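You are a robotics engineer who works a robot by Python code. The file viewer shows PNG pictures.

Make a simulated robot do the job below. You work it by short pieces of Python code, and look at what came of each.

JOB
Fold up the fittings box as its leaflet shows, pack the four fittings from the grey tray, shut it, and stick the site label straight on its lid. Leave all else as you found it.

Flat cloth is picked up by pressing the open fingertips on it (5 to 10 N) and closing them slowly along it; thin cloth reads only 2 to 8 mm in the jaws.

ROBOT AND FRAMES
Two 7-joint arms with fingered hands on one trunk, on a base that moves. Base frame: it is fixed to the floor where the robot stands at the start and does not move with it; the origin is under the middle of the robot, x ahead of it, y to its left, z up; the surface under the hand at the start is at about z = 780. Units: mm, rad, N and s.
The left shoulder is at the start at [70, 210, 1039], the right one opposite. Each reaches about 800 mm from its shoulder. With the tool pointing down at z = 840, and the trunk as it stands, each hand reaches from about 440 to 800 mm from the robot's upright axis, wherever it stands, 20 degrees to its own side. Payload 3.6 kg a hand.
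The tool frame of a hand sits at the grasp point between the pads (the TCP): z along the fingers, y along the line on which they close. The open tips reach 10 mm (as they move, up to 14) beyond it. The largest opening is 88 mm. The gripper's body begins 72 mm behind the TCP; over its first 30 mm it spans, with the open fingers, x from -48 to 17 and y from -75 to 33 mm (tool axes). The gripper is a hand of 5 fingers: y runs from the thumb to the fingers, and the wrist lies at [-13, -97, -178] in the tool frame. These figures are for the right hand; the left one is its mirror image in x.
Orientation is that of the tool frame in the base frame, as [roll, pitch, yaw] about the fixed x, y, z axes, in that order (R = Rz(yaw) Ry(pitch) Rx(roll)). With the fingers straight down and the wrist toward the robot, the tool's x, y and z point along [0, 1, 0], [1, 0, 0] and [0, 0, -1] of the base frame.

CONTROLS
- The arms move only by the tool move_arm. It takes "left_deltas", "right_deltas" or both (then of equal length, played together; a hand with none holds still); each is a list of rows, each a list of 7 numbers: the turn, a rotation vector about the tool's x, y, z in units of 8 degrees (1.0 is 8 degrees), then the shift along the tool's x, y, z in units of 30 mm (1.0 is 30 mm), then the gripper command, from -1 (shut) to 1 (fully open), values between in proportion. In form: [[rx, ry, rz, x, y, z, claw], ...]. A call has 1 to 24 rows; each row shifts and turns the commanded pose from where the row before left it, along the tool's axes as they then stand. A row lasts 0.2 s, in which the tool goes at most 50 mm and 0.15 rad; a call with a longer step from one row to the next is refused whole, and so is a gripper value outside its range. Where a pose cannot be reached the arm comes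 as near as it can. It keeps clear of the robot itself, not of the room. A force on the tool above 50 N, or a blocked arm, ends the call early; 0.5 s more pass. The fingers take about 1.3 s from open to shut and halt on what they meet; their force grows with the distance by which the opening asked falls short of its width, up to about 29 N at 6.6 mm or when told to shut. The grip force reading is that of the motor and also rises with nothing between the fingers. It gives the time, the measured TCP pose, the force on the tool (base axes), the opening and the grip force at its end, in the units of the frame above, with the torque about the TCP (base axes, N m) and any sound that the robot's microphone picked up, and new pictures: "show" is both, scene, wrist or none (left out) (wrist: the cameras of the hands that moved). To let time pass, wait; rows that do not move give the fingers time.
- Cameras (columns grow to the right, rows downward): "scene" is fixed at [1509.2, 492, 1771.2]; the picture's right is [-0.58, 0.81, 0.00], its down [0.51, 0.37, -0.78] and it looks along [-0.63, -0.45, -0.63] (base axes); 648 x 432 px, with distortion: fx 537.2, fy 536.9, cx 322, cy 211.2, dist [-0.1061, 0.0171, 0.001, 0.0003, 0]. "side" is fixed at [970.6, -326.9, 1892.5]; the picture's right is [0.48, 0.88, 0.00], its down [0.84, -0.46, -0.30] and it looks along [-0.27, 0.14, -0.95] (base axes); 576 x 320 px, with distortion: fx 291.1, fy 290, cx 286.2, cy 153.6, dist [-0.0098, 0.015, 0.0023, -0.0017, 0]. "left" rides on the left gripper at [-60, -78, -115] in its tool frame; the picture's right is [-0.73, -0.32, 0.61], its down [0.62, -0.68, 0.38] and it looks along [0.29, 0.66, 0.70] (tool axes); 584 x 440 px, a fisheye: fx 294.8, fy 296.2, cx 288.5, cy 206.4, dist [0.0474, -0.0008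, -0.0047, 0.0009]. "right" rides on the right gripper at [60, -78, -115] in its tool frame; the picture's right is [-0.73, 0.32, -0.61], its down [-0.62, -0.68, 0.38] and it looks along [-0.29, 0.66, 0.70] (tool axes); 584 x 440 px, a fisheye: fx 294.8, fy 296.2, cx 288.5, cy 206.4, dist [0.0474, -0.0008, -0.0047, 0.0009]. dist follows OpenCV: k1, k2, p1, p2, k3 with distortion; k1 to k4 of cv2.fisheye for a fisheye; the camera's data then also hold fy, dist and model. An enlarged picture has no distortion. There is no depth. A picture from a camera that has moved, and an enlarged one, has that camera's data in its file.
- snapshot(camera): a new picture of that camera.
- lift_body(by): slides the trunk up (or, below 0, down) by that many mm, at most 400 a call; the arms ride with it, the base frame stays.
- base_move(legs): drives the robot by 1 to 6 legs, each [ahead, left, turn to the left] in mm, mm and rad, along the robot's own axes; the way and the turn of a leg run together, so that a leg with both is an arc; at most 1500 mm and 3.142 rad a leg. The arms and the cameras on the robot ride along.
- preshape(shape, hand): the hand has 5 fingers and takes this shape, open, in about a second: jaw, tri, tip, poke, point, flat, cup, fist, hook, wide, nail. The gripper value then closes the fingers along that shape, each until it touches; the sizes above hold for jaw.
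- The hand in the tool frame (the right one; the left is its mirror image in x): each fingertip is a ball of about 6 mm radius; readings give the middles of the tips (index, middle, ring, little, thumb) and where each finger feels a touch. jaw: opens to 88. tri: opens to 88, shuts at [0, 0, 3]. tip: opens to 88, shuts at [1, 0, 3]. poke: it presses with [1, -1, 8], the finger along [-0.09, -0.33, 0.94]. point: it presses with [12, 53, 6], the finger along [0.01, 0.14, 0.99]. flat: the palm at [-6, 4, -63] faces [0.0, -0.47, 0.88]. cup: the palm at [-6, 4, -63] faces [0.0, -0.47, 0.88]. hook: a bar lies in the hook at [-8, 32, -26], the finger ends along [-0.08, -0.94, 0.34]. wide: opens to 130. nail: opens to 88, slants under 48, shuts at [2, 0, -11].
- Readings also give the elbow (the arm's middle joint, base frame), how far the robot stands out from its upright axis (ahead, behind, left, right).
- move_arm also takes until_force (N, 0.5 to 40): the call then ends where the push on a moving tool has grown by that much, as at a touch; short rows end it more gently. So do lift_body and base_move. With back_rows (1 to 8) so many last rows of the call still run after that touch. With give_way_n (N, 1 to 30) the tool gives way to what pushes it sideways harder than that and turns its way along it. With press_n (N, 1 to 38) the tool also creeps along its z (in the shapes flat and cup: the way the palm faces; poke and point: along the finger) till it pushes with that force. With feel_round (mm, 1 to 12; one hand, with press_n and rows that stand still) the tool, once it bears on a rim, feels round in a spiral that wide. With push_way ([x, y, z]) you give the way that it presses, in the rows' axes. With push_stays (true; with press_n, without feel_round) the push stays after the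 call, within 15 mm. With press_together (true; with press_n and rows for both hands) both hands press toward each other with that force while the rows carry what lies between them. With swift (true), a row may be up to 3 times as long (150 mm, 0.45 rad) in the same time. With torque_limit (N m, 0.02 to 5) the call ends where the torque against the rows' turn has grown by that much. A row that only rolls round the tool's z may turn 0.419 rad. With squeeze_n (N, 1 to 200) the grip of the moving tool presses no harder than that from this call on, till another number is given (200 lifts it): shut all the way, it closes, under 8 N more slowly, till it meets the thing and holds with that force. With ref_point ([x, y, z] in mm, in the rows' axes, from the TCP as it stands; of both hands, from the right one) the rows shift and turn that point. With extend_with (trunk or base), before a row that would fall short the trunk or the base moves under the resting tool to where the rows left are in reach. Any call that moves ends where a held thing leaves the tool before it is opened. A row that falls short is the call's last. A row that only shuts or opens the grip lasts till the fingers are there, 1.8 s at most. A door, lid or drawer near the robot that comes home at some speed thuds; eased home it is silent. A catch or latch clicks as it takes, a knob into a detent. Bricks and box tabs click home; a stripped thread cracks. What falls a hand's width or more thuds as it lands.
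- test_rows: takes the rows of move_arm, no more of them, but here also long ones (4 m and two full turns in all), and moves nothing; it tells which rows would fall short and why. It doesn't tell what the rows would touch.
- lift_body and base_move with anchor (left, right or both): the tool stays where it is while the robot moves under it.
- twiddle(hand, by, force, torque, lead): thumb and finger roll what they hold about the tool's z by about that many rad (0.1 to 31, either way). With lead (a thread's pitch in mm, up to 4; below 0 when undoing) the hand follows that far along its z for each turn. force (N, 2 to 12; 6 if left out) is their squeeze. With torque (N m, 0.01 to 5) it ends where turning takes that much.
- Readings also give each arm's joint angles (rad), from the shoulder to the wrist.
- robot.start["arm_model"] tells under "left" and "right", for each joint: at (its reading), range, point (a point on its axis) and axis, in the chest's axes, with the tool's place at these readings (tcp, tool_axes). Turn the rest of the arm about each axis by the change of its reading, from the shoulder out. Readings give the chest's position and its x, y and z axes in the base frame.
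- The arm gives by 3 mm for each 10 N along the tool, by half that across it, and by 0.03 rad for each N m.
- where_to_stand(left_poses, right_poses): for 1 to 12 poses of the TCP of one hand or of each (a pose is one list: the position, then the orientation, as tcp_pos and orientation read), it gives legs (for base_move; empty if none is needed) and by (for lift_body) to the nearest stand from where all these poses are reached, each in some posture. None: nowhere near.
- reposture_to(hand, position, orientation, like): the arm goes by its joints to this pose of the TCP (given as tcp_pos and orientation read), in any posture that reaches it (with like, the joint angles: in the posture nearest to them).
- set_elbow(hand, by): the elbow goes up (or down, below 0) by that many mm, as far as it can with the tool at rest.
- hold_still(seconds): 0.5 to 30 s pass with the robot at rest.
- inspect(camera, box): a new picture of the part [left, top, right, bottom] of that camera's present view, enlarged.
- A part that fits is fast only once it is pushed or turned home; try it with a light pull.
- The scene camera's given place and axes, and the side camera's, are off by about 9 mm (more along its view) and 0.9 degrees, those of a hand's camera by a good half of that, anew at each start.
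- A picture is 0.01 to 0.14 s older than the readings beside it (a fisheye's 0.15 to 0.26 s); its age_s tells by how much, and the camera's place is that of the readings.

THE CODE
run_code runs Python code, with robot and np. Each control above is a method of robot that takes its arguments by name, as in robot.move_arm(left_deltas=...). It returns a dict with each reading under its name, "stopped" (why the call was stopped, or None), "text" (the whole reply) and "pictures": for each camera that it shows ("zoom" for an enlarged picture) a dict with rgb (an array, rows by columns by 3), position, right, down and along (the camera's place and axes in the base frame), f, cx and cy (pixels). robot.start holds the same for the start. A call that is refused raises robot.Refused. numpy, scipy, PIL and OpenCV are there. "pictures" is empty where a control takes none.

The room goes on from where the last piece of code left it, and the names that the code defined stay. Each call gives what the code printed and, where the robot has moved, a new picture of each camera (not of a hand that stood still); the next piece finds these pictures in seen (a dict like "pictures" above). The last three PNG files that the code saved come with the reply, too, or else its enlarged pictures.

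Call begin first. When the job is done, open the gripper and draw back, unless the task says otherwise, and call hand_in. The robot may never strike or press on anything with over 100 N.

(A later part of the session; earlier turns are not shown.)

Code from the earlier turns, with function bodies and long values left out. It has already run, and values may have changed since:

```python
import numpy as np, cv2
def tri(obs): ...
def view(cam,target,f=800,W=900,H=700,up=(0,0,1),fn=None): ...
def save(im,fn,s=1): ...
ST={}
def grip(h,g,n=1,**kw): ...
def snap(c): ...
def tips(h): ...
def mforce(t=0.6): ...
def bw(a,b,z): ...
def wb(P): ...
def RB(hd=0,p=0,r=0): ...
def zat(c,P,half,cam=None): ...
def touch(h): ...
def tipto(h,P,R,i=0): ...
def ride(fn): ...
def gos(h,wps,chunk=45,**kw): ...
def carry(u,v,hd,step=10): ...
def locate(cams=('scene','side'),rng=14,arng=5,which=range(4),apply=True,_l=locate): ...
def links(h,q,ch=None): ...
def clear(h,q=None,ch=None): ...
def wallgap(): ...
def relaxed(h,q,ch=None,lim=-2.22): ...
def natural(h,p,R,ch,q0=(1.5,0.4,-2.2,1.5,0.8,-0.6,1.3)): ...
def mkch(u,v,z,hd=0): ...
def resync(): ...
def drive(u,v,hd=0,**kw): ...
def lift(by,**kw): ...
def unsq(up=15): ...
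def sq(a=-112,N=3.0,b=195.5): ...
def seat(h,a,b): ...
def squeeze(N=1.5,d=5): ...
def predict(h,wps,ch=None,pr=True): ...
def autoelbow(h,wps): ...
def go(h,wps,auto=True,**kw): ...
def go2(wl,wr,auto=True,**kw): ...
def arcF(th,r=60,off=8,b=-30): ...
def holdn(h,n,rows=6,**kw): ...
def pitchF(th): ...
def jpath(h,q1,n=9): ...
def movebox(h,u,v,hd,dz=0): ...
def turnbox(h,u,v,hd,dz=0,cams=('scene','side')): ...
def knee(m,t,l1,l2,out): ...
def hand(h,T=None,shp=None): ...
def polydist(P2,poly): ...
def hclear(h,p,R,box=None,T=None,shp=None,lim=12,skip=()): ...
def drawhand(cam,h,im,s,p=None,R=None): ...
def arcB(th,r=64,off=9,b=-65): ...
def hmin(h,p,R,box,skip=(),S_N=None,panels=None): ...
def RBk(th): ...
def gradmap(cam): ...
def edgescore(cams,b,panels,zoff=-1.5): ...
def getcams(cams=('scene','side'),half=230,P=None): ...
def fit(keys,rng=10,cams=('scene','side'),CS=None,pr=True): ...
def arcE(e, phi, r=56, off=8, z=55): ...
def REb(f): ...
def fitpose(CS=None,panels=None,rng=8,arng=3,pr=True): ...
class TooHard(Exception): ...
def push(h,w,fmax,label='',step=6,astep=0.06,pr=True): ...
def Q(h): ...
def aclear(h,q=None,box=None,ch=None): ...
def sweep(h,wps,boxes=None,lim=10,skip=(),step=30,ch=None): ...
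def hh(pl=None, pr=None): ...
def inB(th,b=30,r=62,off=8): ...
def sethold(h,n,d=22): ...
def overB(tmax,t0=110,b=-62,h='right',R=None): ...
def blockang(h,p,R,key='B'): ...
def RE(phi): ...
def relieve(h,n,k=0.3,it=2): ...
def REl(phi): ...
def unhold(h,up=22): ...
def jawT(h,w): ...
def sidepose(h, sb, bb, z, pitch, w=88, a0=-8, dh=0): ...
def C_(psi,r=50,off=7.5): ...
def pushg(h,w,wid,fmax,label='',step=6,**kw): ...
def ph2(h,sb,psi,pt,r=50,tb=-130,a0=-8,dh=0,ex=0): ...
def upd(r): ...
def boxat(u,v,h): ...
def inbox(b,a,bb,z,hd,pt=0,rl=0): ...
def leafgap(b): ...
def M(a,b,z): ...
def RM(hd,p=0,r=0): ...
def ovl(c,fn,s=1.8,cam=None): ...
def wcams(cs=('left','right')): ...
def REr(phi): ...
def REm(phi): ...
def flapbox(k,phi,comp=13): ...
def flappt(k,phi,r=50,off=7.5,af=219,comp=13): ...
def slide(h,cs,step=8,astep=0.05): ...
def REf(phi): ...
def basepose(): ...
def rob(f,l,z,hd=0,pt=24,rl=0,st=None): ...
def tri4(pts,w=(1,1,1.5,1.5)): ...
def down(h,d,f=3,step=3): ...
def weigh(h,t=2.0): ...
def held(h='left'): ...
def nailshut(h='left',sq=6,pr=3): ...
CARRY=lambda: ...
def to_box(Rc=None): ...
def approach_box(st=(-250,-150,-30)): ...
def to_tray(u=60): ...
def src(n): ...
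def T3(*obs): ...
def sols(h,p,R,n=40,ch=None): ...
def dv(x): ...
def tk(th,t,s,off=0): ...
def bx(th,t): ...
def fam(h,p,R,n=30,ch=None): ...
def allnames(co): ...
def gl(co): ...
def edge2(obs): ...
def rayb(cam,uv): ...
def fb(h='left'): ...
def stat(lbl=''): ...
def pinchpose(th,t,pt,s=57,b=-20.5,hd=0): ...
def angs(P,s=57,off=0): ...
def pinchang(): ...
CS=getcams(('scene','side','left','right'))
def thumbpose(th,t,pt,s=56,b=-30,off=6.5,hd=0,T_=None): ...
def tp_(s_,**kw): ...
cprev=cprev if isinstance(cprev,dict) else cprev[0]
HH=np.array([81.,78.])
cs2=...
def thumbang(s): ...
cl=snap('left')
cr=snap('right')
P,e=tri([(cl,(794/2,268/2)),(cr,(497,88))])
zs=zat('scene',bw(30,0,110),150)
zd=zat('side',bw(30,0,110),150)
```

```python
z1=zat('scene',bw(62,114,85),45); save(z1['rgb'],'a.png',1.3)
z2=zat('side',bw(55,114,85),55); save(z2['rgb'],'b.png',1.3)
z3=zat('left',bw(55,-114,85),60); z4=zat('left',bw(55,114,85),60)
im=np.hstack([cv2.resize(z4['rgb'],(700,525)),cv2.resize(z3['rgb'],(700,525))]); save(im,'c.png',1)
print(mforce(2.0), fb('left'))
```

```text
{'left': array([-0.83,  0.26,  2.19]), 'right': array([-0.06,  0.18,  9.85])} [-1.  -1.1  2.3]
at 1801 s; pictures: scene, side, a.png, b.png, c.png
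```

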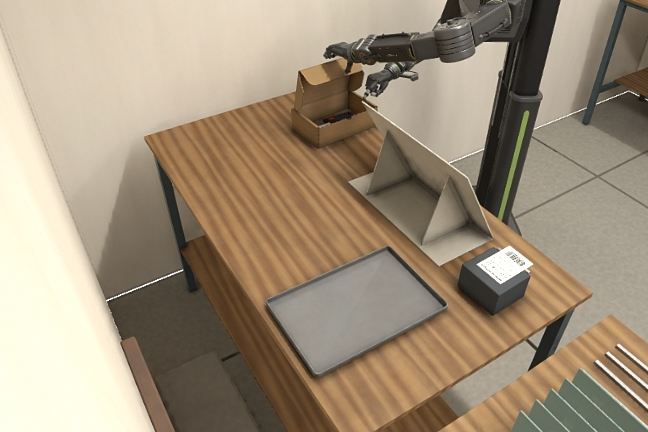

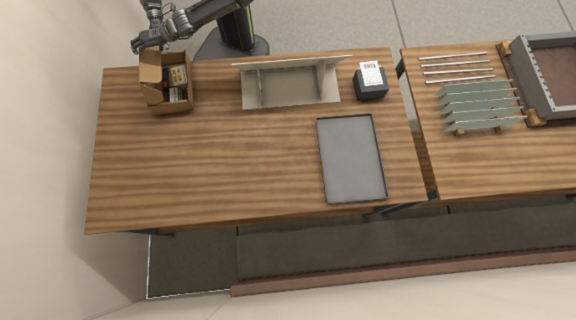

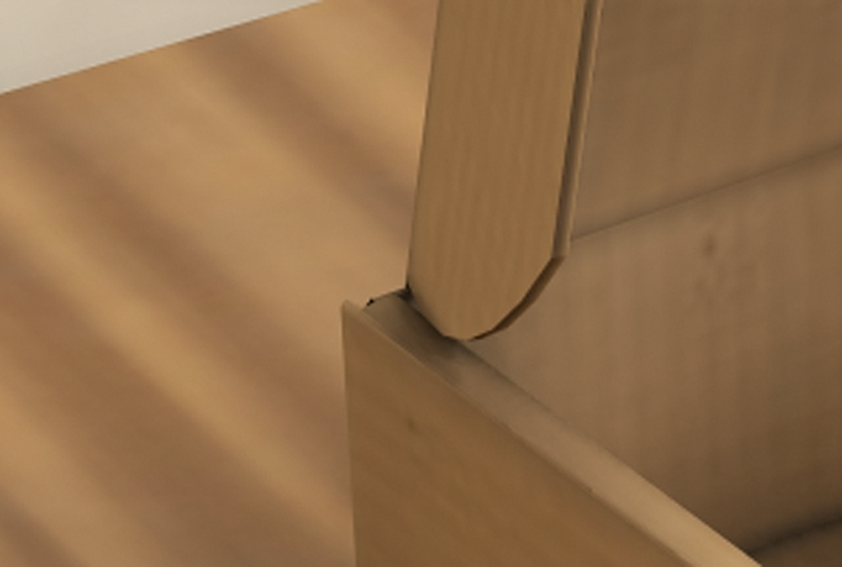

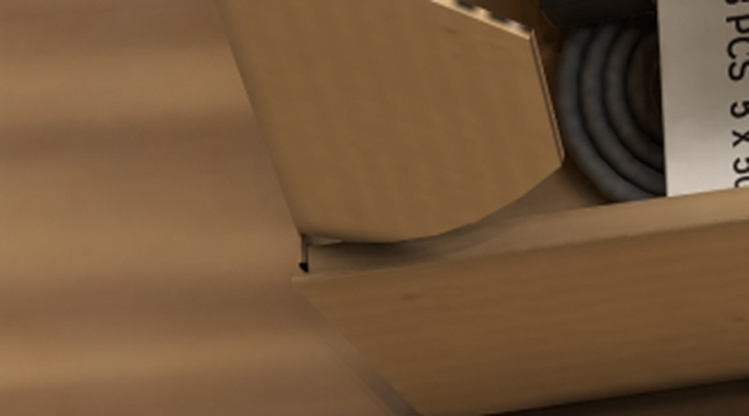

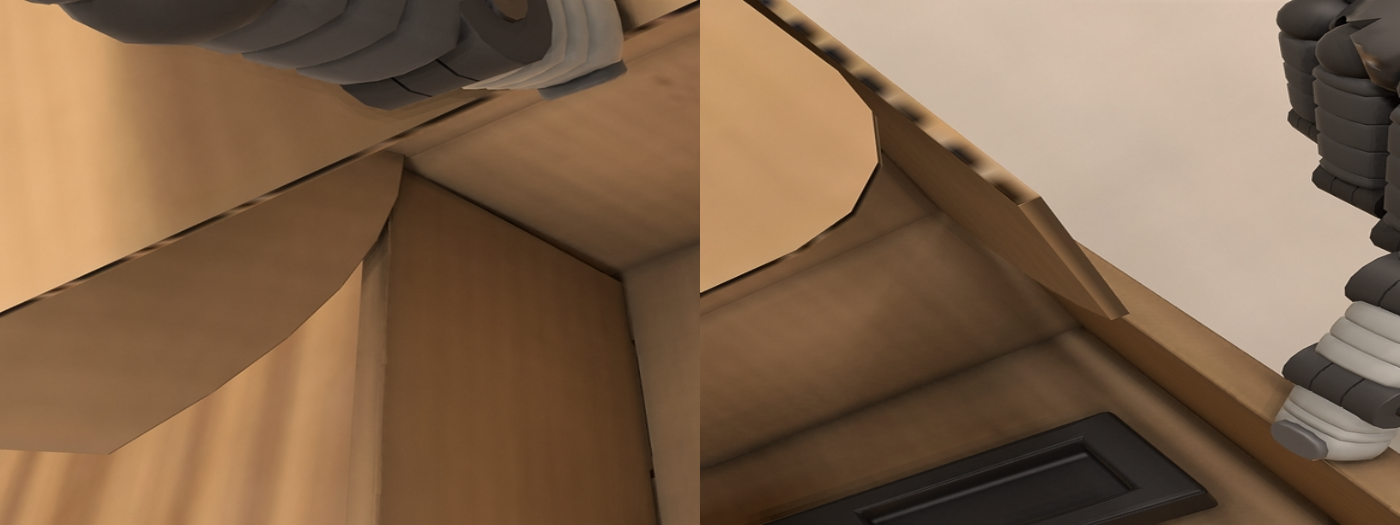

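```python
for s_ in [(103,90,27,68,0),(98,78,25,68,0),(95,64,23,68,0)]:
    go('left',[tp_(s_)],quiet=True,auto=False,step=5,astep=0.04)
    fl,fr=stat(str(s_))
go('left',[tp_((95,64,23,60,0),off=24)],quiet=True,auto=False,step=5,astep=0.04); stat('off')
cl=snap('left'); cr=snap('right'); save(cl['rgb'],'a.png',2); save(cr['rgb'],'b.png',2)
```

```text
(103, 90, 27, 68, 0) L [-0.3  0.2  0.9] R [-0.  -0.   9.1] w 74.8 gf 0.0 {'T': [-21.0, -29.4, 214.6]} tipsI/T [ 51.6 -34.3 255.5] [-22.4 -28.7 219.4] Rtip [ -15.9 -122.6   81.7] [1.64, 0.92, -1.97, 1.82, 2.03, -0.12, -0.52]
(98, 78, 25, 68, 0) L [-0.3  0.7  0.9] R [ 0.  -0.7  9.5] w 74.1 gf 0.1 {'T': [-7.0, -30.2, 237.4]} tipsI/T [ 67.  -35.6 275.2] [ -8.8 -30.5 242.4] Rtip [ -16.4 -123.8   82.4] [1.78, 0.84, -2.07, 1.8, 2.01, -0.13, -0.4]
(95, 64, 23, 68, 0) L [-0.1 -0.1  0. ] R [-0.  -0.6  9.5] w 75.0 gf 0.1 {} tipsI/T [ 81.6 -34.5 293.6] [  5.  -29.3 262.9] Rtip [ -16.  -124.1   81.5] [1.85, 0.77, -2.1, 1.76, 2.01, -0.17, -0.32]
off L [-0.1 -0.1  0.3] R [-0.4 -0.1  9.3] w 75.0 gf 0.0 {} tipsI/T [ 95.1 -35.  307.4] [ 18.5 -29.8 276.7] Rtip [ -16.3 -123.5   82.4] [1.87, 0.74, -2.09, 1.74, 2.01, -0.18, -0.29]
at 1809 s; pictures: scene, left, side, a.png, b.png
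```

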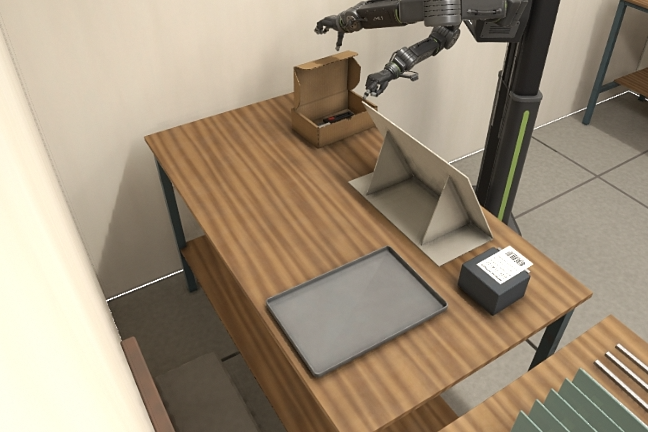

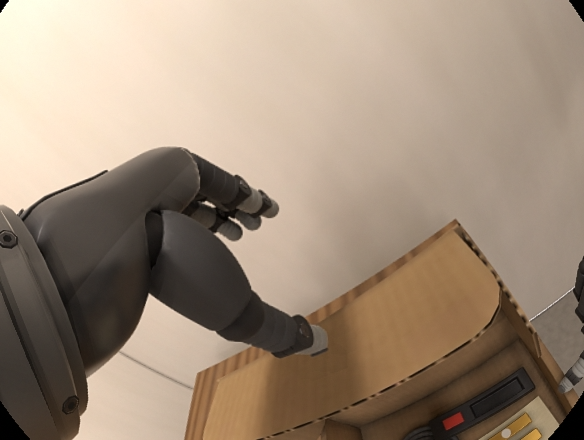

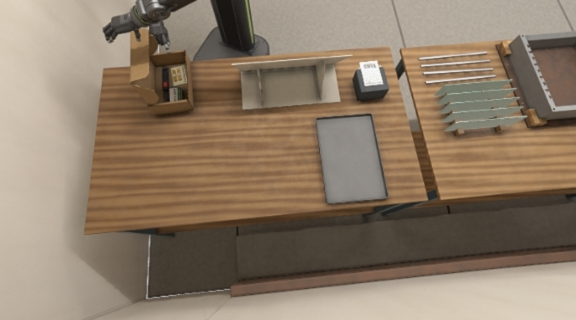

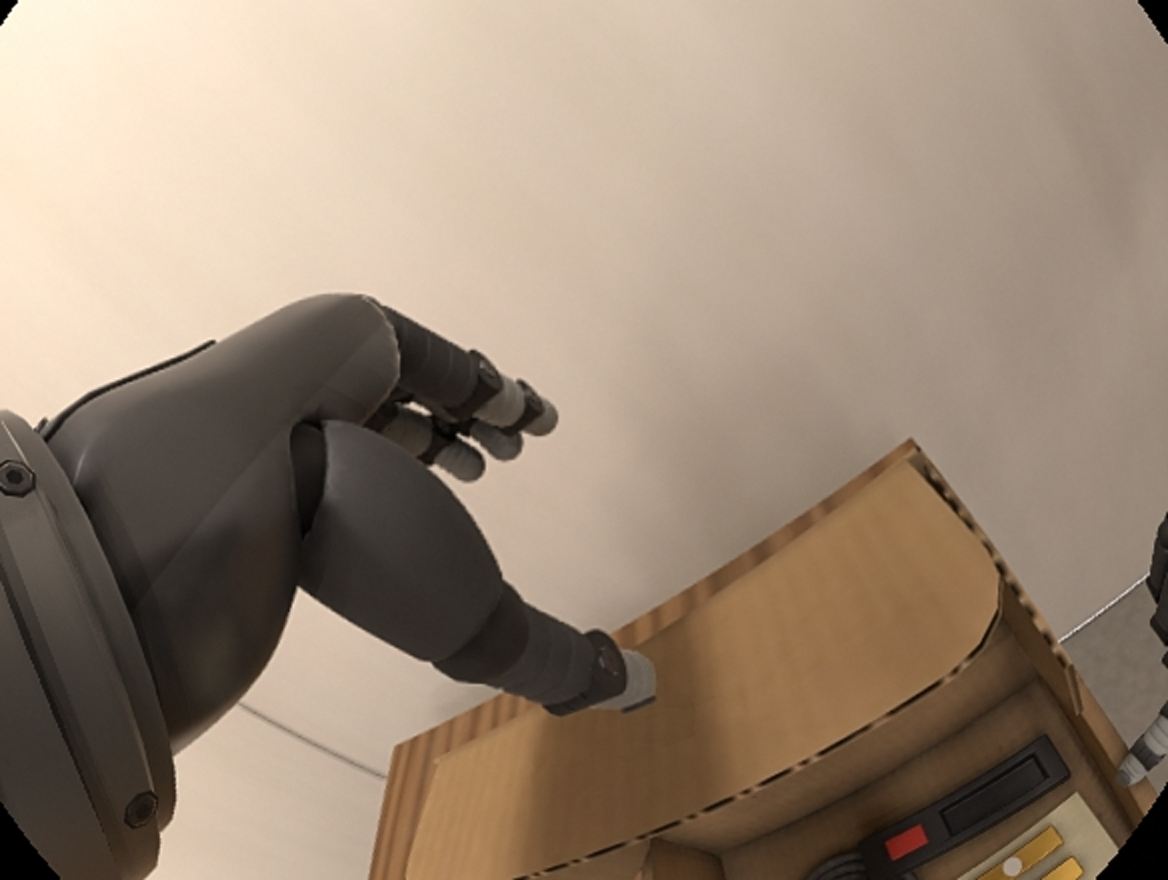

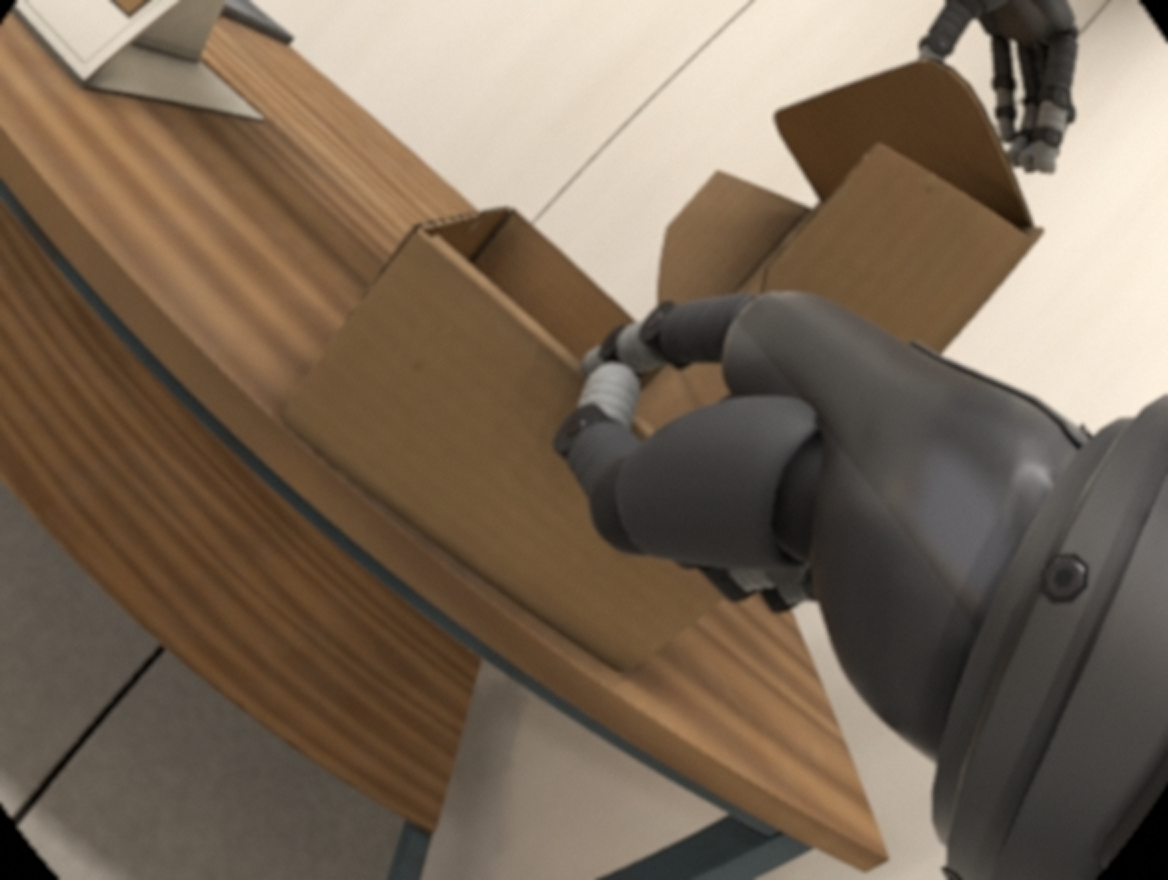

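```python
P,e=tri([(cl,(917/2,448/2)),(cr,(1043/2,230/2))]); P=wb(P); print('crease R',P,e)
tp=edge2([(cl,(800/2,765/2)),(cr,(850/2,85/2))]); print('tip',tp)
th0=np.degrees(np.arctan2(P[2]-HH[1],P[0]-HH[0])); t0=np.degrees(np.arctan2(tp[1]-P[2],tp[0]-P[0]))%360-th0; print(th0,t0)
def tp_(s_,**kw): return thumbpose(*s_[:4],hd=s_[4],T_=np.array([0,-42.5,2.5]),**kw)
go('left',[tp_((th0,t0,24,35,0),off=20),tp_((th0,t0,24,35,0),off=7)],quiet=True,auto=False,step=5,astep=0.04); stat('touch')
def moments(fl,P_,th,t):
    cr_=tk(th,t,0)
    return round(((HH[0]-P_[0])*fl[2]+(P_[2]-HH[1])*fl[0])/1000,3), round(((cr_[0]-P_[0])*fl[2]+(P_[2]-cr_[1])*fl[0])/1000,3)
def run(seq_,fmax=8):
    for s_ in seq_:
        go('left',[tp_(s_)],quiet=True,auto=False,step=5,astep=0.04)
        fl,fr=stat(str(s_)); an=thumbang(s_[3]); print('   ang',an,'M',moments(fl,wb(tips('left')[4]),*an),touch('right'),clear('left'))
        if np.linalg.norm(fl)>fmax: print('too hard'); return False
    return True
run([(th0+1,84,24,34,0),(102,94,25,33,0),(109,96,27,33,1),(116,96,30,33,2),(123,96,33,33,4)])
cl=snap('left'); cr=snap('right'); save(cl['rgb'],'a.png',2); view(cr,bw(-10,-20,150),f=700,W=900,H=700,fn='b.png')
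zs=zat('scene',bw(30,0,110),150); save(zs['rgb'],'c.png',1.5)
```

```text
crease R [  65.98 -114.03  233.9 ] [0.3, 0.3]
tip [ -2.47 247.05]
95.50201323420671 73.62677988274251
touch L [0.2 0.1 0.7] R [-0.4 -0.3  9.6] w 73.8 gf 0.1 {'T': [31.5, -32.0, 239.3]} tipsI/T [109.6 -34.5 278.1] [ 34.1 -29.  246.4] Rtip [ -15.9 -123.9   82.2] [1.78, 0.69, -2.06, 1.68, 2.0, -0.15, -0.32]
(np.float64(96.50201323420671), 84, 24, 34, 0) L [-0.2 -0.3  1.2] R [-0.3  0.2  9.4] w 71.5 gf 0.0 {'T': [26.9, -33.9, 233.1]} tipsI/T [105.8 -35.6 271.6] [ 29.7 -30.2 240.6] Rtip [ -16.6 -124.6   81. ] [1.77, 0.7, -2.08, 1.69, 1.98, -0.13, -0.31]
   ang (np.float64(96.5), np.float64(81.8)) M (np.float64(0.029), np.float64(0.039)) {'I': [-16.5, -122.5, 78.6]} {'leaf': 185, 'wall': 309, 'table': 310}
(102, 94, 25, 33, 0) L [ 0.  -0.1  2. ] R [0.2 0.  9.4] w 70.6 gf 0.1 {'T': [13.9, -33.1, 222.4]} tipsI/T [ 91.  -35.3 260.1] [ 15.8 -29.5 229.9] Rtip [ -16.7 -123.9   81.7] [1.73, 0.76, -2.06, 1.72, 1.96, -0.11, -0.34]
   ang (np.float64(101.7), np.float64(90.9)) M (np.float64(0.13), np.float64(0.067)) {'I': [-16.4, -123.8, 77.7]} {'leaf': 171, 'wall': 324, 'table': 298}
(109, 96, 27, 33, 1) L [-0.2  0.5  3.1] R [-0.6  0.3  9.5] w 73.0 gf 0.0 {'T': [-2.6, -32.9, 210.3]} tipsI/T [ 72.4 -33.7 251.7] [ -0.5 -30.6 217.5] Rtip [ -14.7 -124.    82. ] [1.69, 0.82, -2.05, 1.77, 1.92, -0.06, -0.36]
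   ang (np.float64(108.3), np.float64(97.6)) M (np.float64(0.225), np.float64(0.103)) {'I': [-14.7, -124.3, 78.2]} {'leaf': 155, 'wall': 341, 'table': 284}
(116, 96, 30, 33, 2) L [-0.3  0.2  1.8] R [ 0.4 -0.9  9. ] w 76.7 gf 0.0 {'T': [-20.2, -34.0, 198.2]} tipsI/T [ 52.6 -33.1 244. ] [-20.  -31.6 205.5] Rtip [ -17.1 -123.3   81.9] [1.62, 0.9, -2.02, 1.82, 1.87, 0.0, -0.38]
   ang (np.float64(116.5), np.float64(95.7)) M (np.float64(0.143), np.float64(0.06)) {'I': [-16.3, -123.8, 78.7]} {'leaf': 140, 'wall': 360, 'table': 268}
(123, 96, 33, 33, 4) L [ 0.1 -0.1  1.9] R [-0.2 -0.3  9. ] w 73.6 gf 0.1 {'T': [-29.3, -30.1, 189.2]} tipsI/T [ 37.8 -29.  236.5] [-33.3 -30.1 192.8] Rtip [ -17.2 -123.3   81.7] [1.52, 0.98, -1.95, 1.86, 1.94, 0.05, -0.52]
   ang (np.float64(122.9), np.float64(96.9)) M (np.float64(0.229), np.float64(0.055)) {'I': [-16.8, -122.4, 79.3]} {'leaf': 128, 'wall': 375, 'table': 249}
at 1821 s; pictures: scene, right, left, side, a.png, b.png, c.png
```

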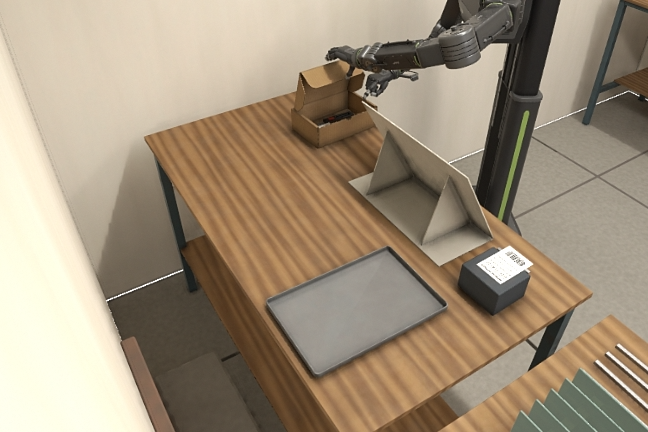

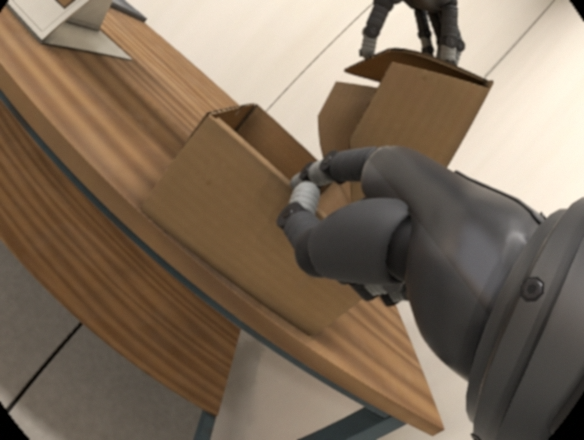

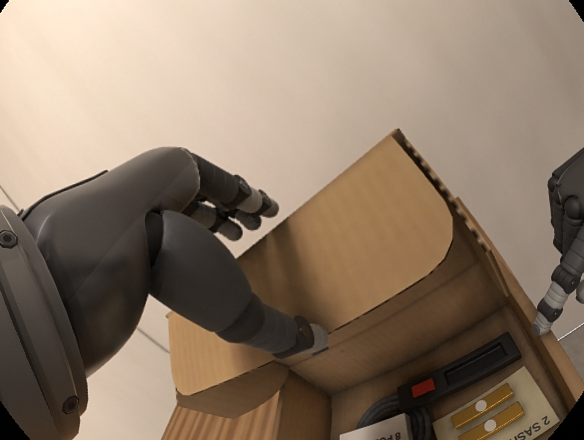

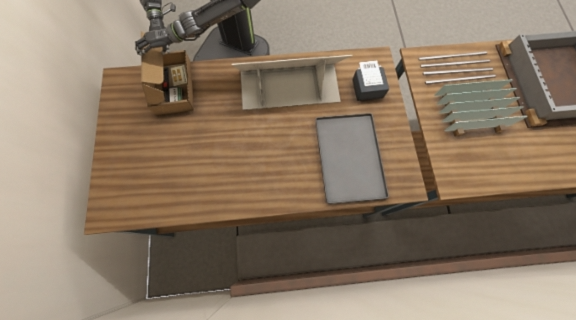

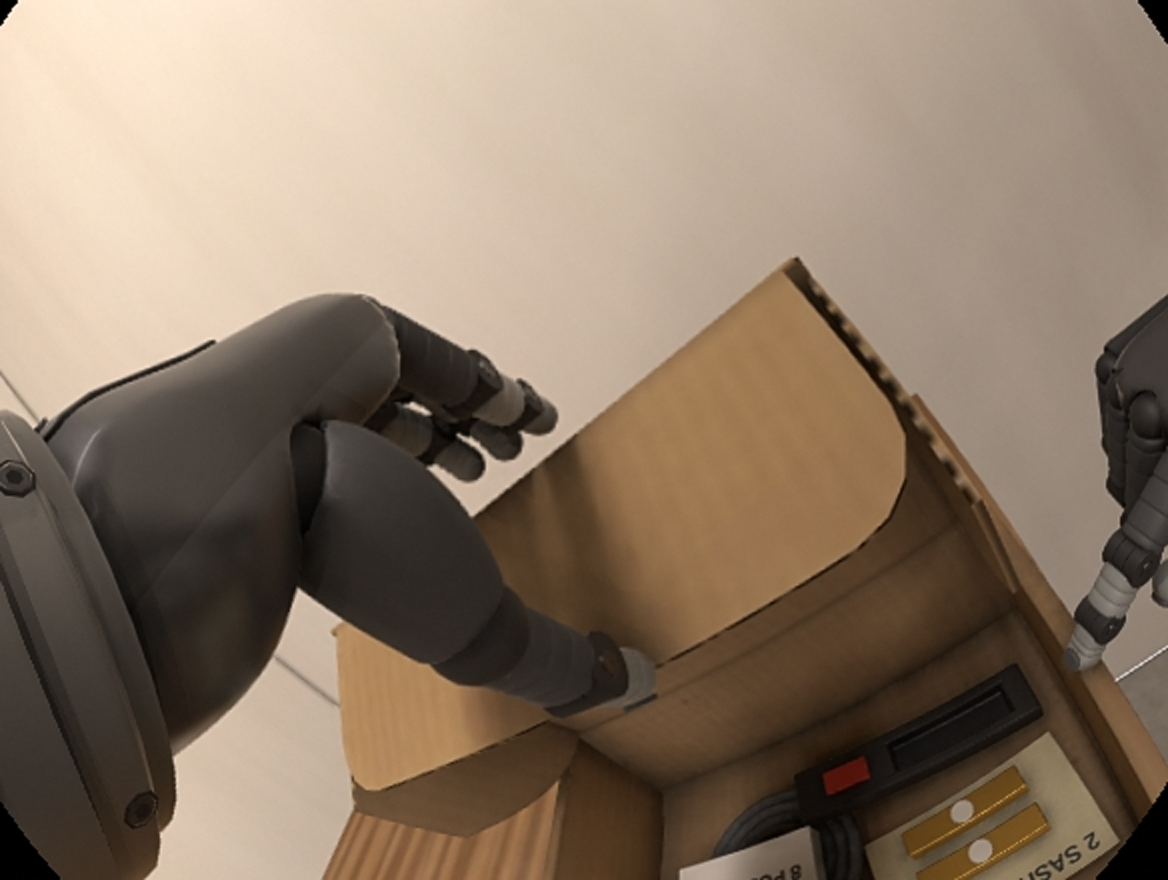

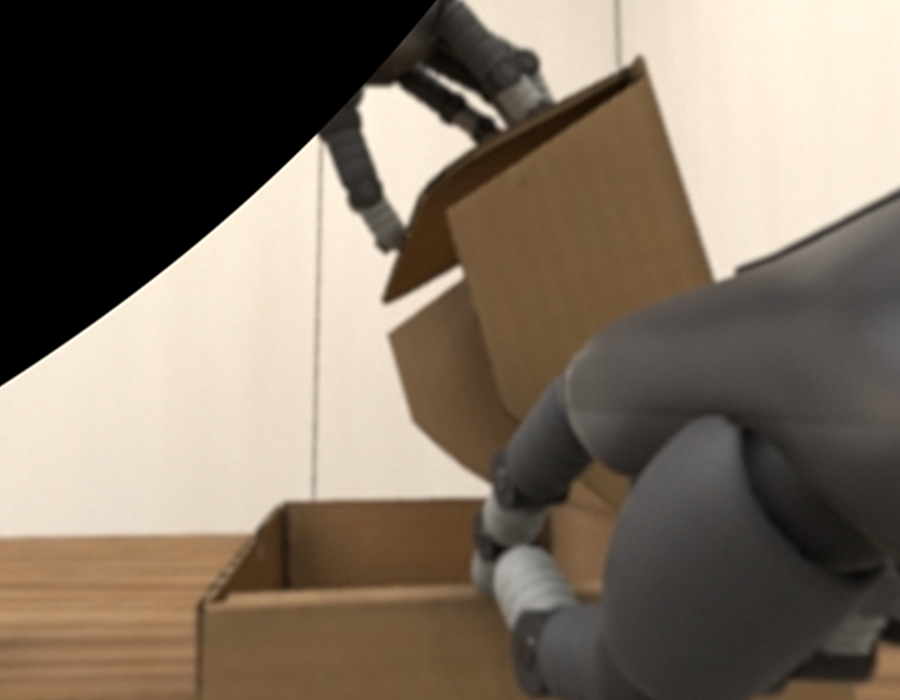

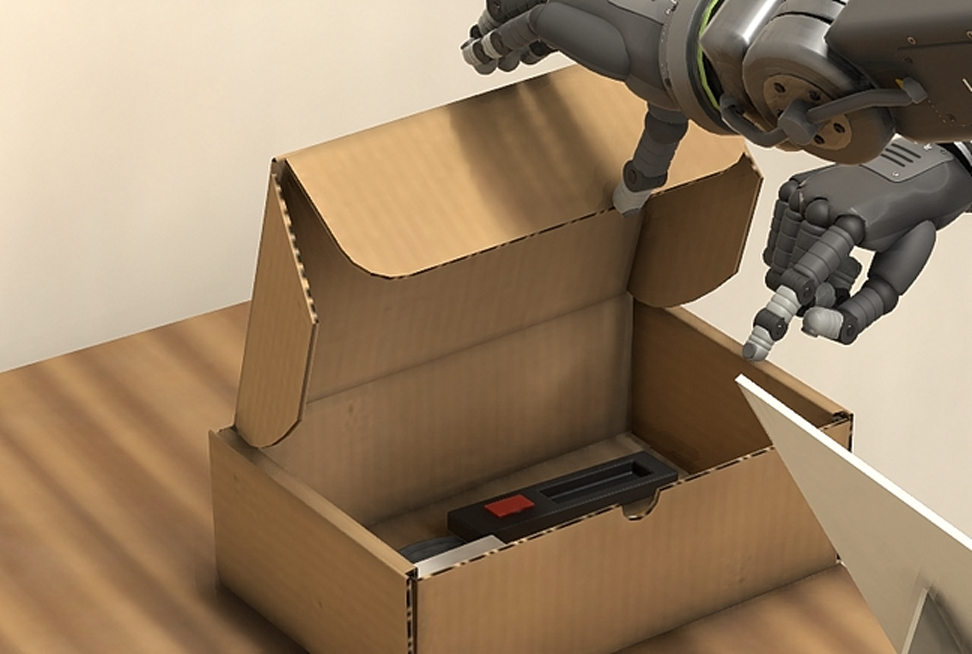

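```python
z1=zat('scene',bw(62,114,85),45); save(z1['rgb'],'a.png',1.3)
z2=zat('side',bw(55,114,85),55); save(z2['rgb'],'b.png',1.3)
P,e=tri([(cl,(797/2,258/2)),(cr,(493,83))]); print('crease R',wb(P),e)
for s_ in [(106,93,30,68,2),(101,82,27,68,0),(97,70,24,66,0)]:
    go('left',[tp_(s_)],quiet=True,auto=False,step=5,astep=0.04)
    fl,fr=stat(str(s_))
go('left',[tp_((97,70,20,60,0),off=28)],quiet=True,auto=False,step=5,astep=0.04); stat('off')
cl=snap('left'); cr=snap('right'); save(cr['rgb'],'c.png',2)
```

```text
crease R [  30.63 -113.75  226.23] [0.2, 0.2]
(106, 93, 30, 68, 2) L [-0.   0.  -0.1] R [ 0.7 -0.5  9.6] w 69.2 gf 0.1 {} tipsI/T [ 44.2 -31.7 252.3] [-27.  -29.8 211. ] Rtip [ -17.  -123.3   81.9] [1.62, 0.94, -1.99, 1.85, 1.97, -0.03, -0.49]
(101, 82, 27, 68, 0) L [ 0.1 -0.3 -0.1] R [-0.3 -0.6  9.6] w 69.2 gf 0.0 {} tipsI/T [ 58.  -35.1 269.7] [-15.1 -31.2 232.1] Rtip [ -15.  -123.6   82. ] [1.72, 0.89, -2.02, 1.83, 1.99, -0.11, -0.43]
(97, 70, 24, 66, 0) L [-0.3 -0.3  0.2] R [0.4 0.3 9.7] w 69.2 gf 0.1 {'T': [0.3, -29.1, 247.5]} tipsI/T [ 75.8 -33.8 287.1] [  0.3 -29.8 253.6] Rtip [ -16.5 -124.    81.5] [1.83, 0.81, -2.09, 1.78, 1.98, -0.15, -0.32]
off L [-0.1 -0.2  0. ] R [-0.2 -0.5  9.7] w 69.4 gf 0.1 {} tipsI/T [ 88.1 -34.  301.5] [ 10.5 -29.8 273.3] Rtip [ -16.3 -123.6   81.9] [1.93, 0.72, -2.14, 1.74, 2.02, -0.23, -0.26]
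at 1829 s; pictures: scene, left, side, a.png, b.png, c.png
```

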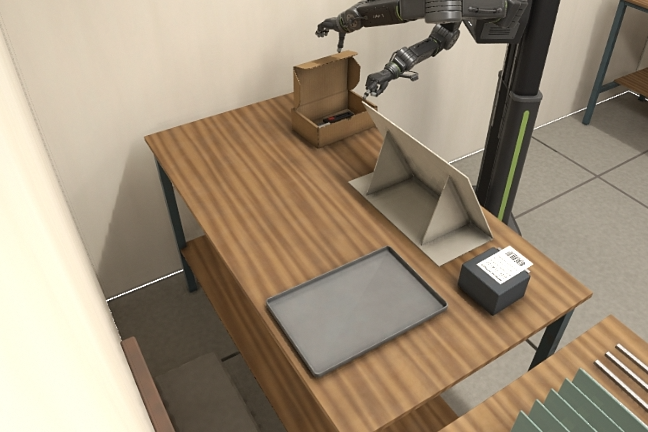

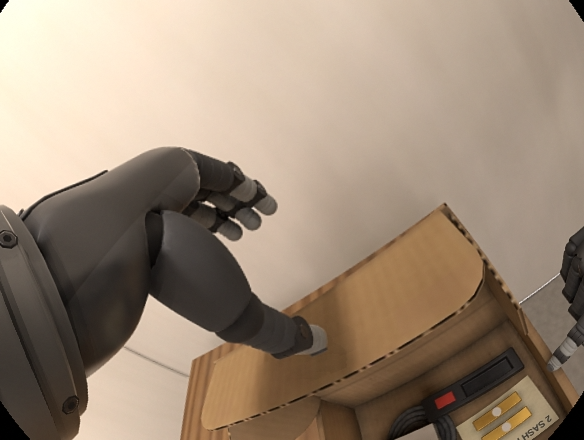

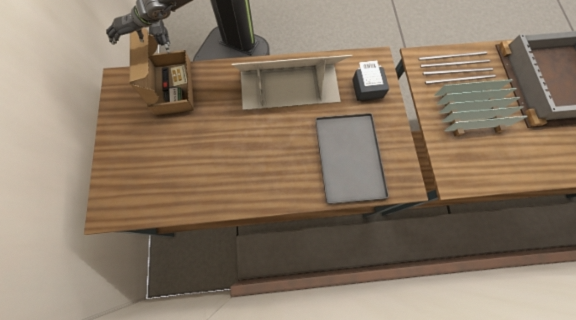

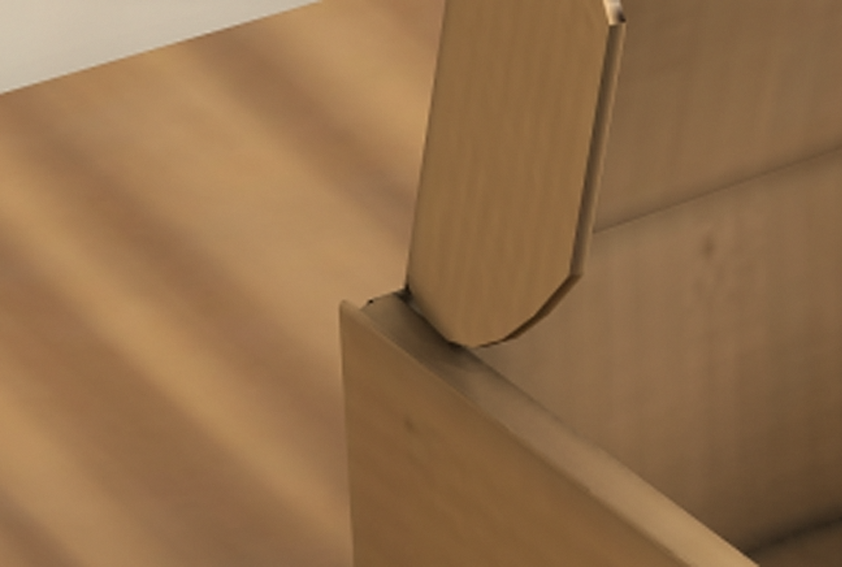

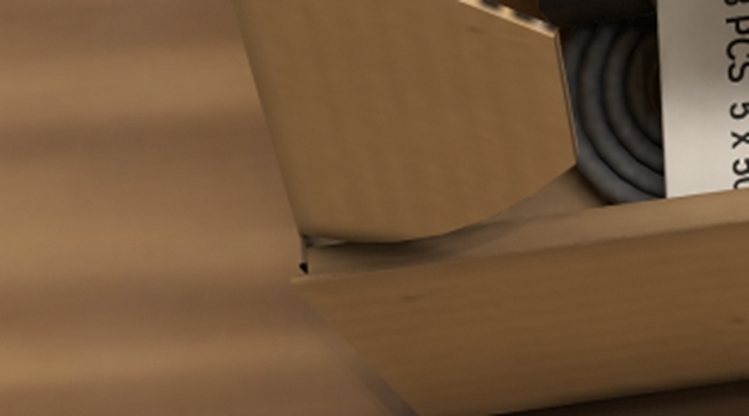

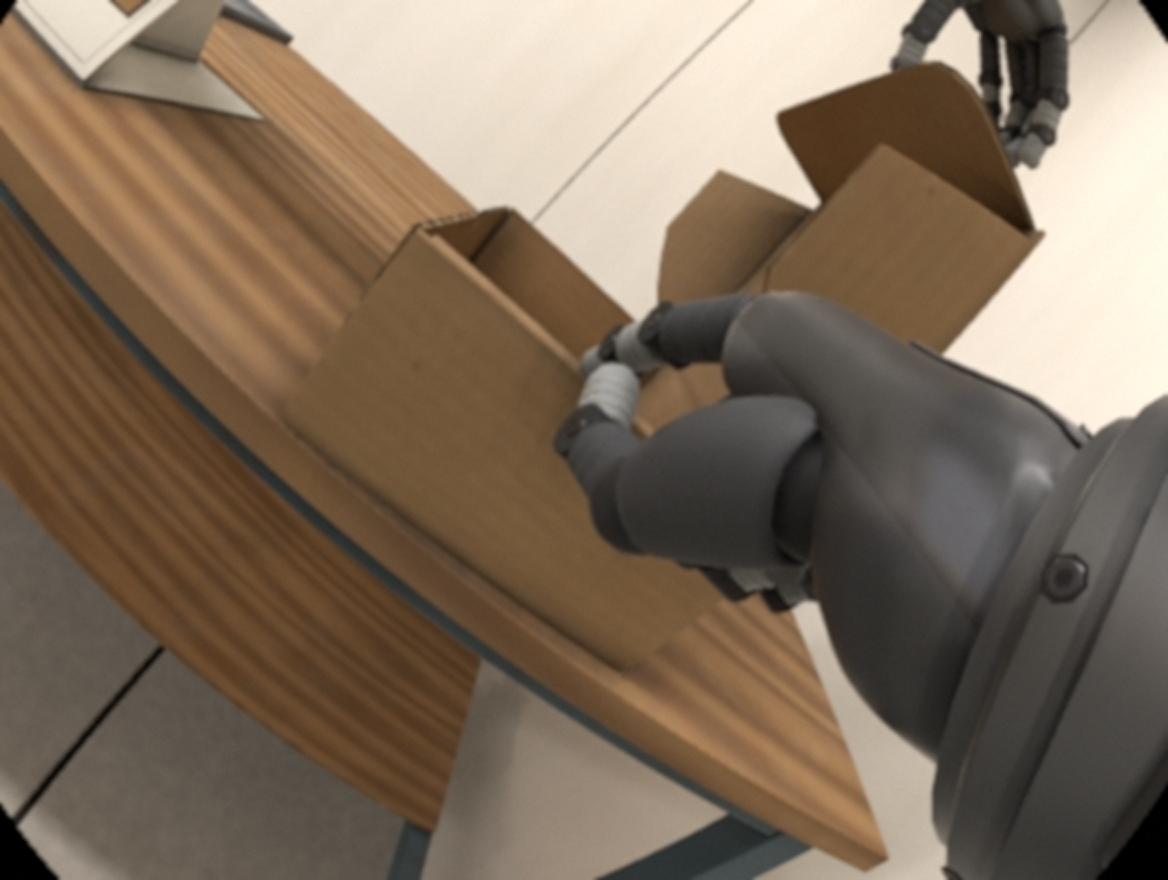

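```python
grip('left',1.0,n=2); FT=np.array(ST['left_fingertips']); print(FT)
FM=FT[:3].mean(0)
def lidpose(th,pt,r=136,b=-15,off=6.5,hd=0,T_=None):
    R=RB(hd,pt,0); x=HH+r*dv(th)+off*dv(th-90); T_=FM if T_ is None else T_
    return bw(x[0],b,x[1])-R@T_,R
lseq=[(95,6),(105,10),(115,15),(125,20),(135,26),(145,32)]
pa,Ra=lidpose(95,6,off=14)
W=[(pa+np.array([0,0,70]),Ra),(pa,Ra)]+[lidpose(*s_) for s_ in lseq]
sweep('left',W,boxes=[bx(95,73)]*2+[bx(s_[0],73) for s_ in lseq],lim=14)
print(hh(pl=W[-1]))
```

```text
[[ -5.8  48.9   2.6]
 [  9.3  49.8   2.8]
 [ 23.   51.5   1.6]
 [ 35.6  47.9 -15.9]
 [ -0.1 -49.9   1. ]]
0 [1.98, 0.63, -2.18, 1.65, 2.07, -0.48, -0.24] e0.000 [219, 333, 355] (170, 'tuck') {}
1 [1.86, 0.6, -2.23, 1.62, 2.01, -0.34, -0.25] e0.000 [192, 341, 291] (107, 'tuck') {'Id/lid': 2, 'Im/lid': 2, 'Rm/lid': 2, 'Rd/lid': 3, 'Ld/lid': 3, 'Id/tuck': 3, 'Ld/tuck': 3, 'Im/tuck': 3, 'Rm/tuck': 3, 'Mm/lid': 4, 'Md/lid': 4, 'Rd/tuck': 4, 'Mm/tuck': 5, 'Lm/tuck': 5, 'Lm/lid': 6, 'Tp/tuck': 6, 'Md/tuck': 6, 'Tb/tuck': 9, 'Rp/tuck': 12, 'Rp/lid': 13, 'Ip/lid': 13, 'Ip/tuck': 13, 'Td/tuck': 14}
2 [1.87, 0.62, -2.24, 1.64, 2.0, -0.33, -0.25] e0.001 [189, 348, 290] (110, 'tuck') {'Im/lid': -6, 'Id/lid': -5, 'Rm/lid': -5, 'Im/tuck': -5, 'Rd/lid': -4, 'Mm/lid': -4, 'Rd/tuck': -4, 'Id/tuck': -4, 'Rm/tuck': -4, 'Ld/lid': -3, 'Md/lid': -3, 'Ld/tuck': -3, 'Mm/tuck': -2, 'Md/tuck': -2, 'Lm/tuck': 3, 'Lm/lid': 7, 'Rp/tuck': 10, 'Ip/tuck': 10, 'Mp/tuck': 11, 'Rp/lid': 12, 'Ip/lid': 12, 'Mp/lid': 13, 'Tp/tuck': 13, 'Lp/tuck': 14, 'Tb/tuck': 14}
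3 [1.85, 0.73, -2.25, 1.72, 1.97, -0.25, -0.3] e0.000 [164, 372, 278] (115, 'tuck') {'Im/lid': -4, 'Id/lid': -3, 'Rm/lid': -3, 'Im/tuck': -3, 'Rd/lid': -2, 'Mm/lid': -2, 'Md/lid': -2, 'Rd/tuck': -2, 'Id/tuck': -2, 'Rm/tuck': -2, 'Ld/lid': -1, 'Ld/tuck': -1, 'Mm/tuck': 0, 'Md/tuck': 0, 'Lm/tuck': 5, 'Lm/lid': 7, 'Tp/tuck': 10, 'Rp/tuck': 12, 'Td/tuck': 12, 'Ip/tuck': 12, 'Rp/lid': 13, 'Ip/lid': 13, 'Mp/tuck': 13, 'Mp/lid': 14}
4 [1.76, 0.86, -2.19, 1.78, 1.97, -0.19, -0.41] e0.001 [136, 394, 259] (121, 'tuck') {'Id/lid': -2, 'Im/lid': -2, 'Rd/lid': -1, 'Md/lid': -1, 'Rm/lid': -1, 'Id/tuck': -1, 'Im/tuck': -1, 'Ld/lid': 0, 'Mm/lid': 0, 'Rd/tuck': 0, 'Rm/tuck': 0, 'Ld/tuck': 1, 'Mm/tuck': 1, 'Md/tuck': 2, 'Lm/tuck': 6, 'Lm/lid': 7, 'Tp/tuck': 8, 'Td/tuck': 8, 'Rp/tuck': 13, 'Ip/tuck': 13, 'Rp/lid': 14, 'Ip/lid': 14, 'Mp/tuck': 14}
5 [1.55, 0.99, -2.0, 1.81, 2.03, -0.18, -0.63] e0.000 [110, 413, 235] (126, 'tuck') {'Id/lid': -2, 'Md/lid': -1, 'Im/lid': 0, 'Rm/lid': 0, 'Rd/lid': 1, 'Id/tuck': 1, 'Im/tuck': 1, 'Rm/tuck': 1, 'Ld/lid': 2, 'Mm/lid': 2, 'Rd/tuck': 2, 'Ld/tuck': 3, 'Mm/tuck': 3, 'Md/tuck': 3, 'Tp/tuck': 7, 'Td/tuck': 7, 'Lm/tuck': 7, 'Lm/lid': 8, 'Rp/tuck': 14, 'Ip/tuck': 14}
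6 [1.17, 1.08, -1.63, 1.8, 2.21, -0.22, -1.01] e0.000 [83, 430, 204] (131, 'tuck') {'Id/lid': -2, 'Md/lid': -1, 'Rd/lid': 1, 'Im/lid': 1, 'Rm/lid': 2, 'Id/tuck': 2, 'Im/tuck': 2, 'Ld/lid': 3, 'Mm/lid': 3, 'Rd/tuck': 3, 'Rm/tuck': 3, 'Ld/tuck': 4, 'Mm/tuck': 4, 'Md/tuck': 5, 'Td/tuck': 6, 'Lm/tuck': 8, 'Lm/lid': 9, 'Tp/tuck': 9}
7 [0.76, 1.08, -1.22, 1.75, 2.44, -0.29, -1.41] e0.000 [55, 444, 169] (136, 'tuck') {'Id/lid': -2, 'Md/lid': -1, 'Rd/lid': 1, 'Im/lid': 2, 'Rm/lid': 3, 'Im/tuck': 3, 'Mm/lid': 4, 'Id/tuck': 4, 'Rm/tuck': 4, 'Ld/lid': 5, 'Rd/tuck': 5, 'Ld/tuck': 6, 'Mm/tuck': 6, 'Md/tuck': 6, 'Td/tuck': 7, 'Lm/lid': 9, 'Lm/tuck': 9, 'Tp/tuck': 12}
(111, 'Id', 'Im')
at 1830 s; pictures: scene, left, side
```

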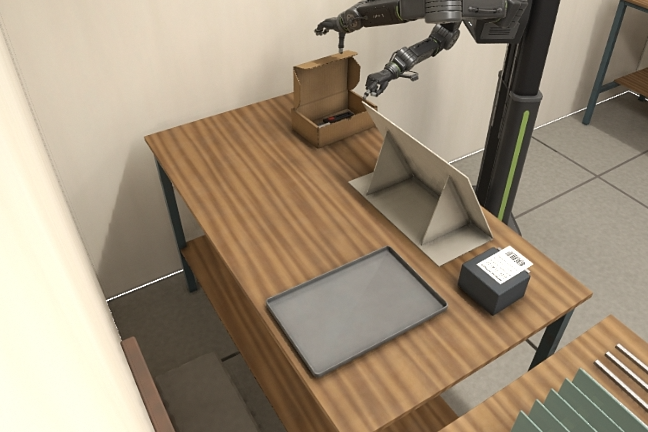

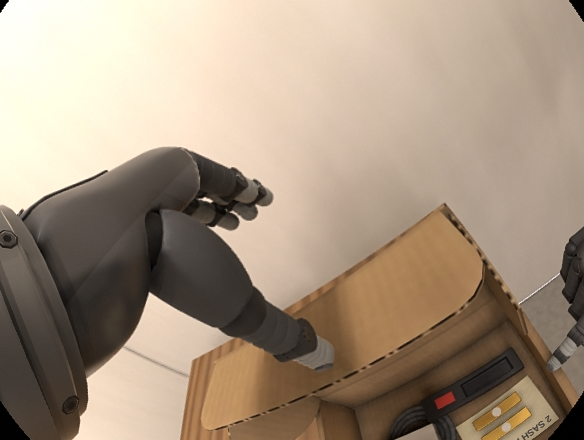

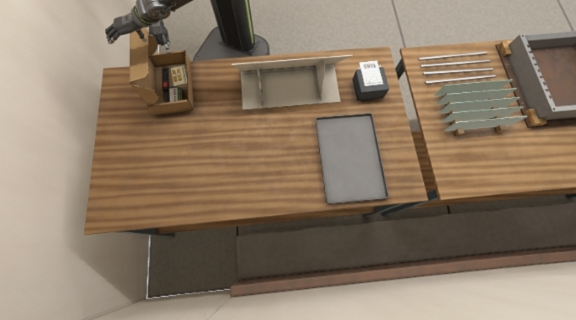

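```python
pa,Ra=lidpose(95,6,off=15)
go('left',[(pa+np.array([0,0,75]),Ra)],quiet=True,auto=False,step=8,astep=0.05)
go('left',[(pa,Ra)],quiet=True,auto=False,step=5,astep=0.05); stat('behind')
def lidrun(seq_,mmax=0.5,**kw):
    for s_ in seq_:
        go('left',[lidpose(*s_,**kw)],quiet=True,auto=False,step=5,astep=0.04)
        fl,fr=stat(str(s_)); P_=wb(tips('left')[1]); M_=((HH[0]-P_[0])*fl[2]+(P_[2]-HH[1])*fl[0])/1000
        print('    M %.2f'%M_,touch('right'),clear('left'))
        if M_>mmax or np.linalg.norm(fl)>8: print('too hard'); return False
    return True
lidrun([(95,6),(101,8),(107,11),(112,13),(117,16),(123,19)])
cl=snap('left'); cr=snap('right'); view(cr,bw(-10,-20,150),f=700,W=900,H=700,fn='a.png')
zs=zat('scene',bw(30,0,110),150); save(zs['rgb'],'b.png',1.5)
z1=zat('scene',bw(52,114,85),55); save(z1['rgb'],'c.png',1.3)
```

```text
behind L [-0.1  0.3  2.5] R [0.3 0.1 9.5] w 83.1 gf 0.1 {'I': [70.4, -29.3, 233.0], 'T': [-3.5, -26.3, 238.4]} tipsI/T [ 84.4 -29.5 216.3] [-16.1 -24.4 206.2] Rtip [ -15.7 -124.5   82.4] [1.86, 0.6, -2.22, 1.62, 1.99, -0.34, -0.23]
(95, 6) L [-0.   0.2  2.6] R [ 0.3 -0.7  9.4] w 82.7 gf 0.1 {'I': [59.1, -29.9, 229.4], 'T': [-13.9, -25.4, 236.2]} tipsI/T [ 73.4 -27.9 214.2] [-25.8 -24.1 204.3] Rtip [ -15.7 -124.6   82.4] [1.88, 0.62, -2.26, 1.65, 2.01, -0.32, -0.25]
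    M 0.02 {'I': [-15.2, -123.9, 78.4]} {'leaf': 190, 'wall': 349, 'table': 291}
(101, 8) L [-0.   1.7  2.6] R [ 0.3 -0.3  9.7] w 84.0 gf 0.0 {'I': [49.8, -29.8, 230.0], 'T': [-23.5, -25.8, 231.7]} tipsI/T [ 62.3 -28.1 212.8] [-37.4 -24.5 200.1] Rtip [ -16.3 -123.8   81. ] [1.85, 0.7, -2.23, 1.7, 1.92, -0.3, -0.22]
    M 0.05 {'I': [-16.1, -124.1, 78.8]} {'leaf': 174, 'wall': 363, 'table': 284}
(107, 11) L [0.3 1.4 2. ] R [-0.3 -0.8  9.6] w 87.4 gf 0.1 {'I': [34.2, -30.1, 224.6], 'T': [-39.5, -26.4, 221.2]} tipsI/T [ 49.1 -29.1 209.2] [-49.4 -24.7 191.1] Rtip [ -16.3 -123.9   80.9] [1.82, 0.77, -2.22, 1.75, 1.9, -0.25, -0.26]
    M 0.10 {'I': [-16.3, -123.7, 79.0]} {'leaf': 158, 'wall': 377, 'table': 274}
(112, 13) L [3.2 2.4 2.3] R [-1.2  0.1  8.8] w 87.8 gf 0.0 {'I': [21.4, -29.5, 221.8], 'T': [-52.3, -25.3, 215.1]} tipsI/T [ 37.3 -28.  207.4] [-61.9 -23.8 184.9] Rtip [ -17.5 -123.2   82.1] [1.79, 0.83, -2.2, 1.78, 1.89, -0.22, -0.3]
    M 0.51 {'I': [-16.9, -122.9, 78.5]} {'leaf': 147, 'wall': 388, 'table': 267}
too hard
at 1843 s; pictures: scene, right, left, side, a.png, b.png, c.png
```

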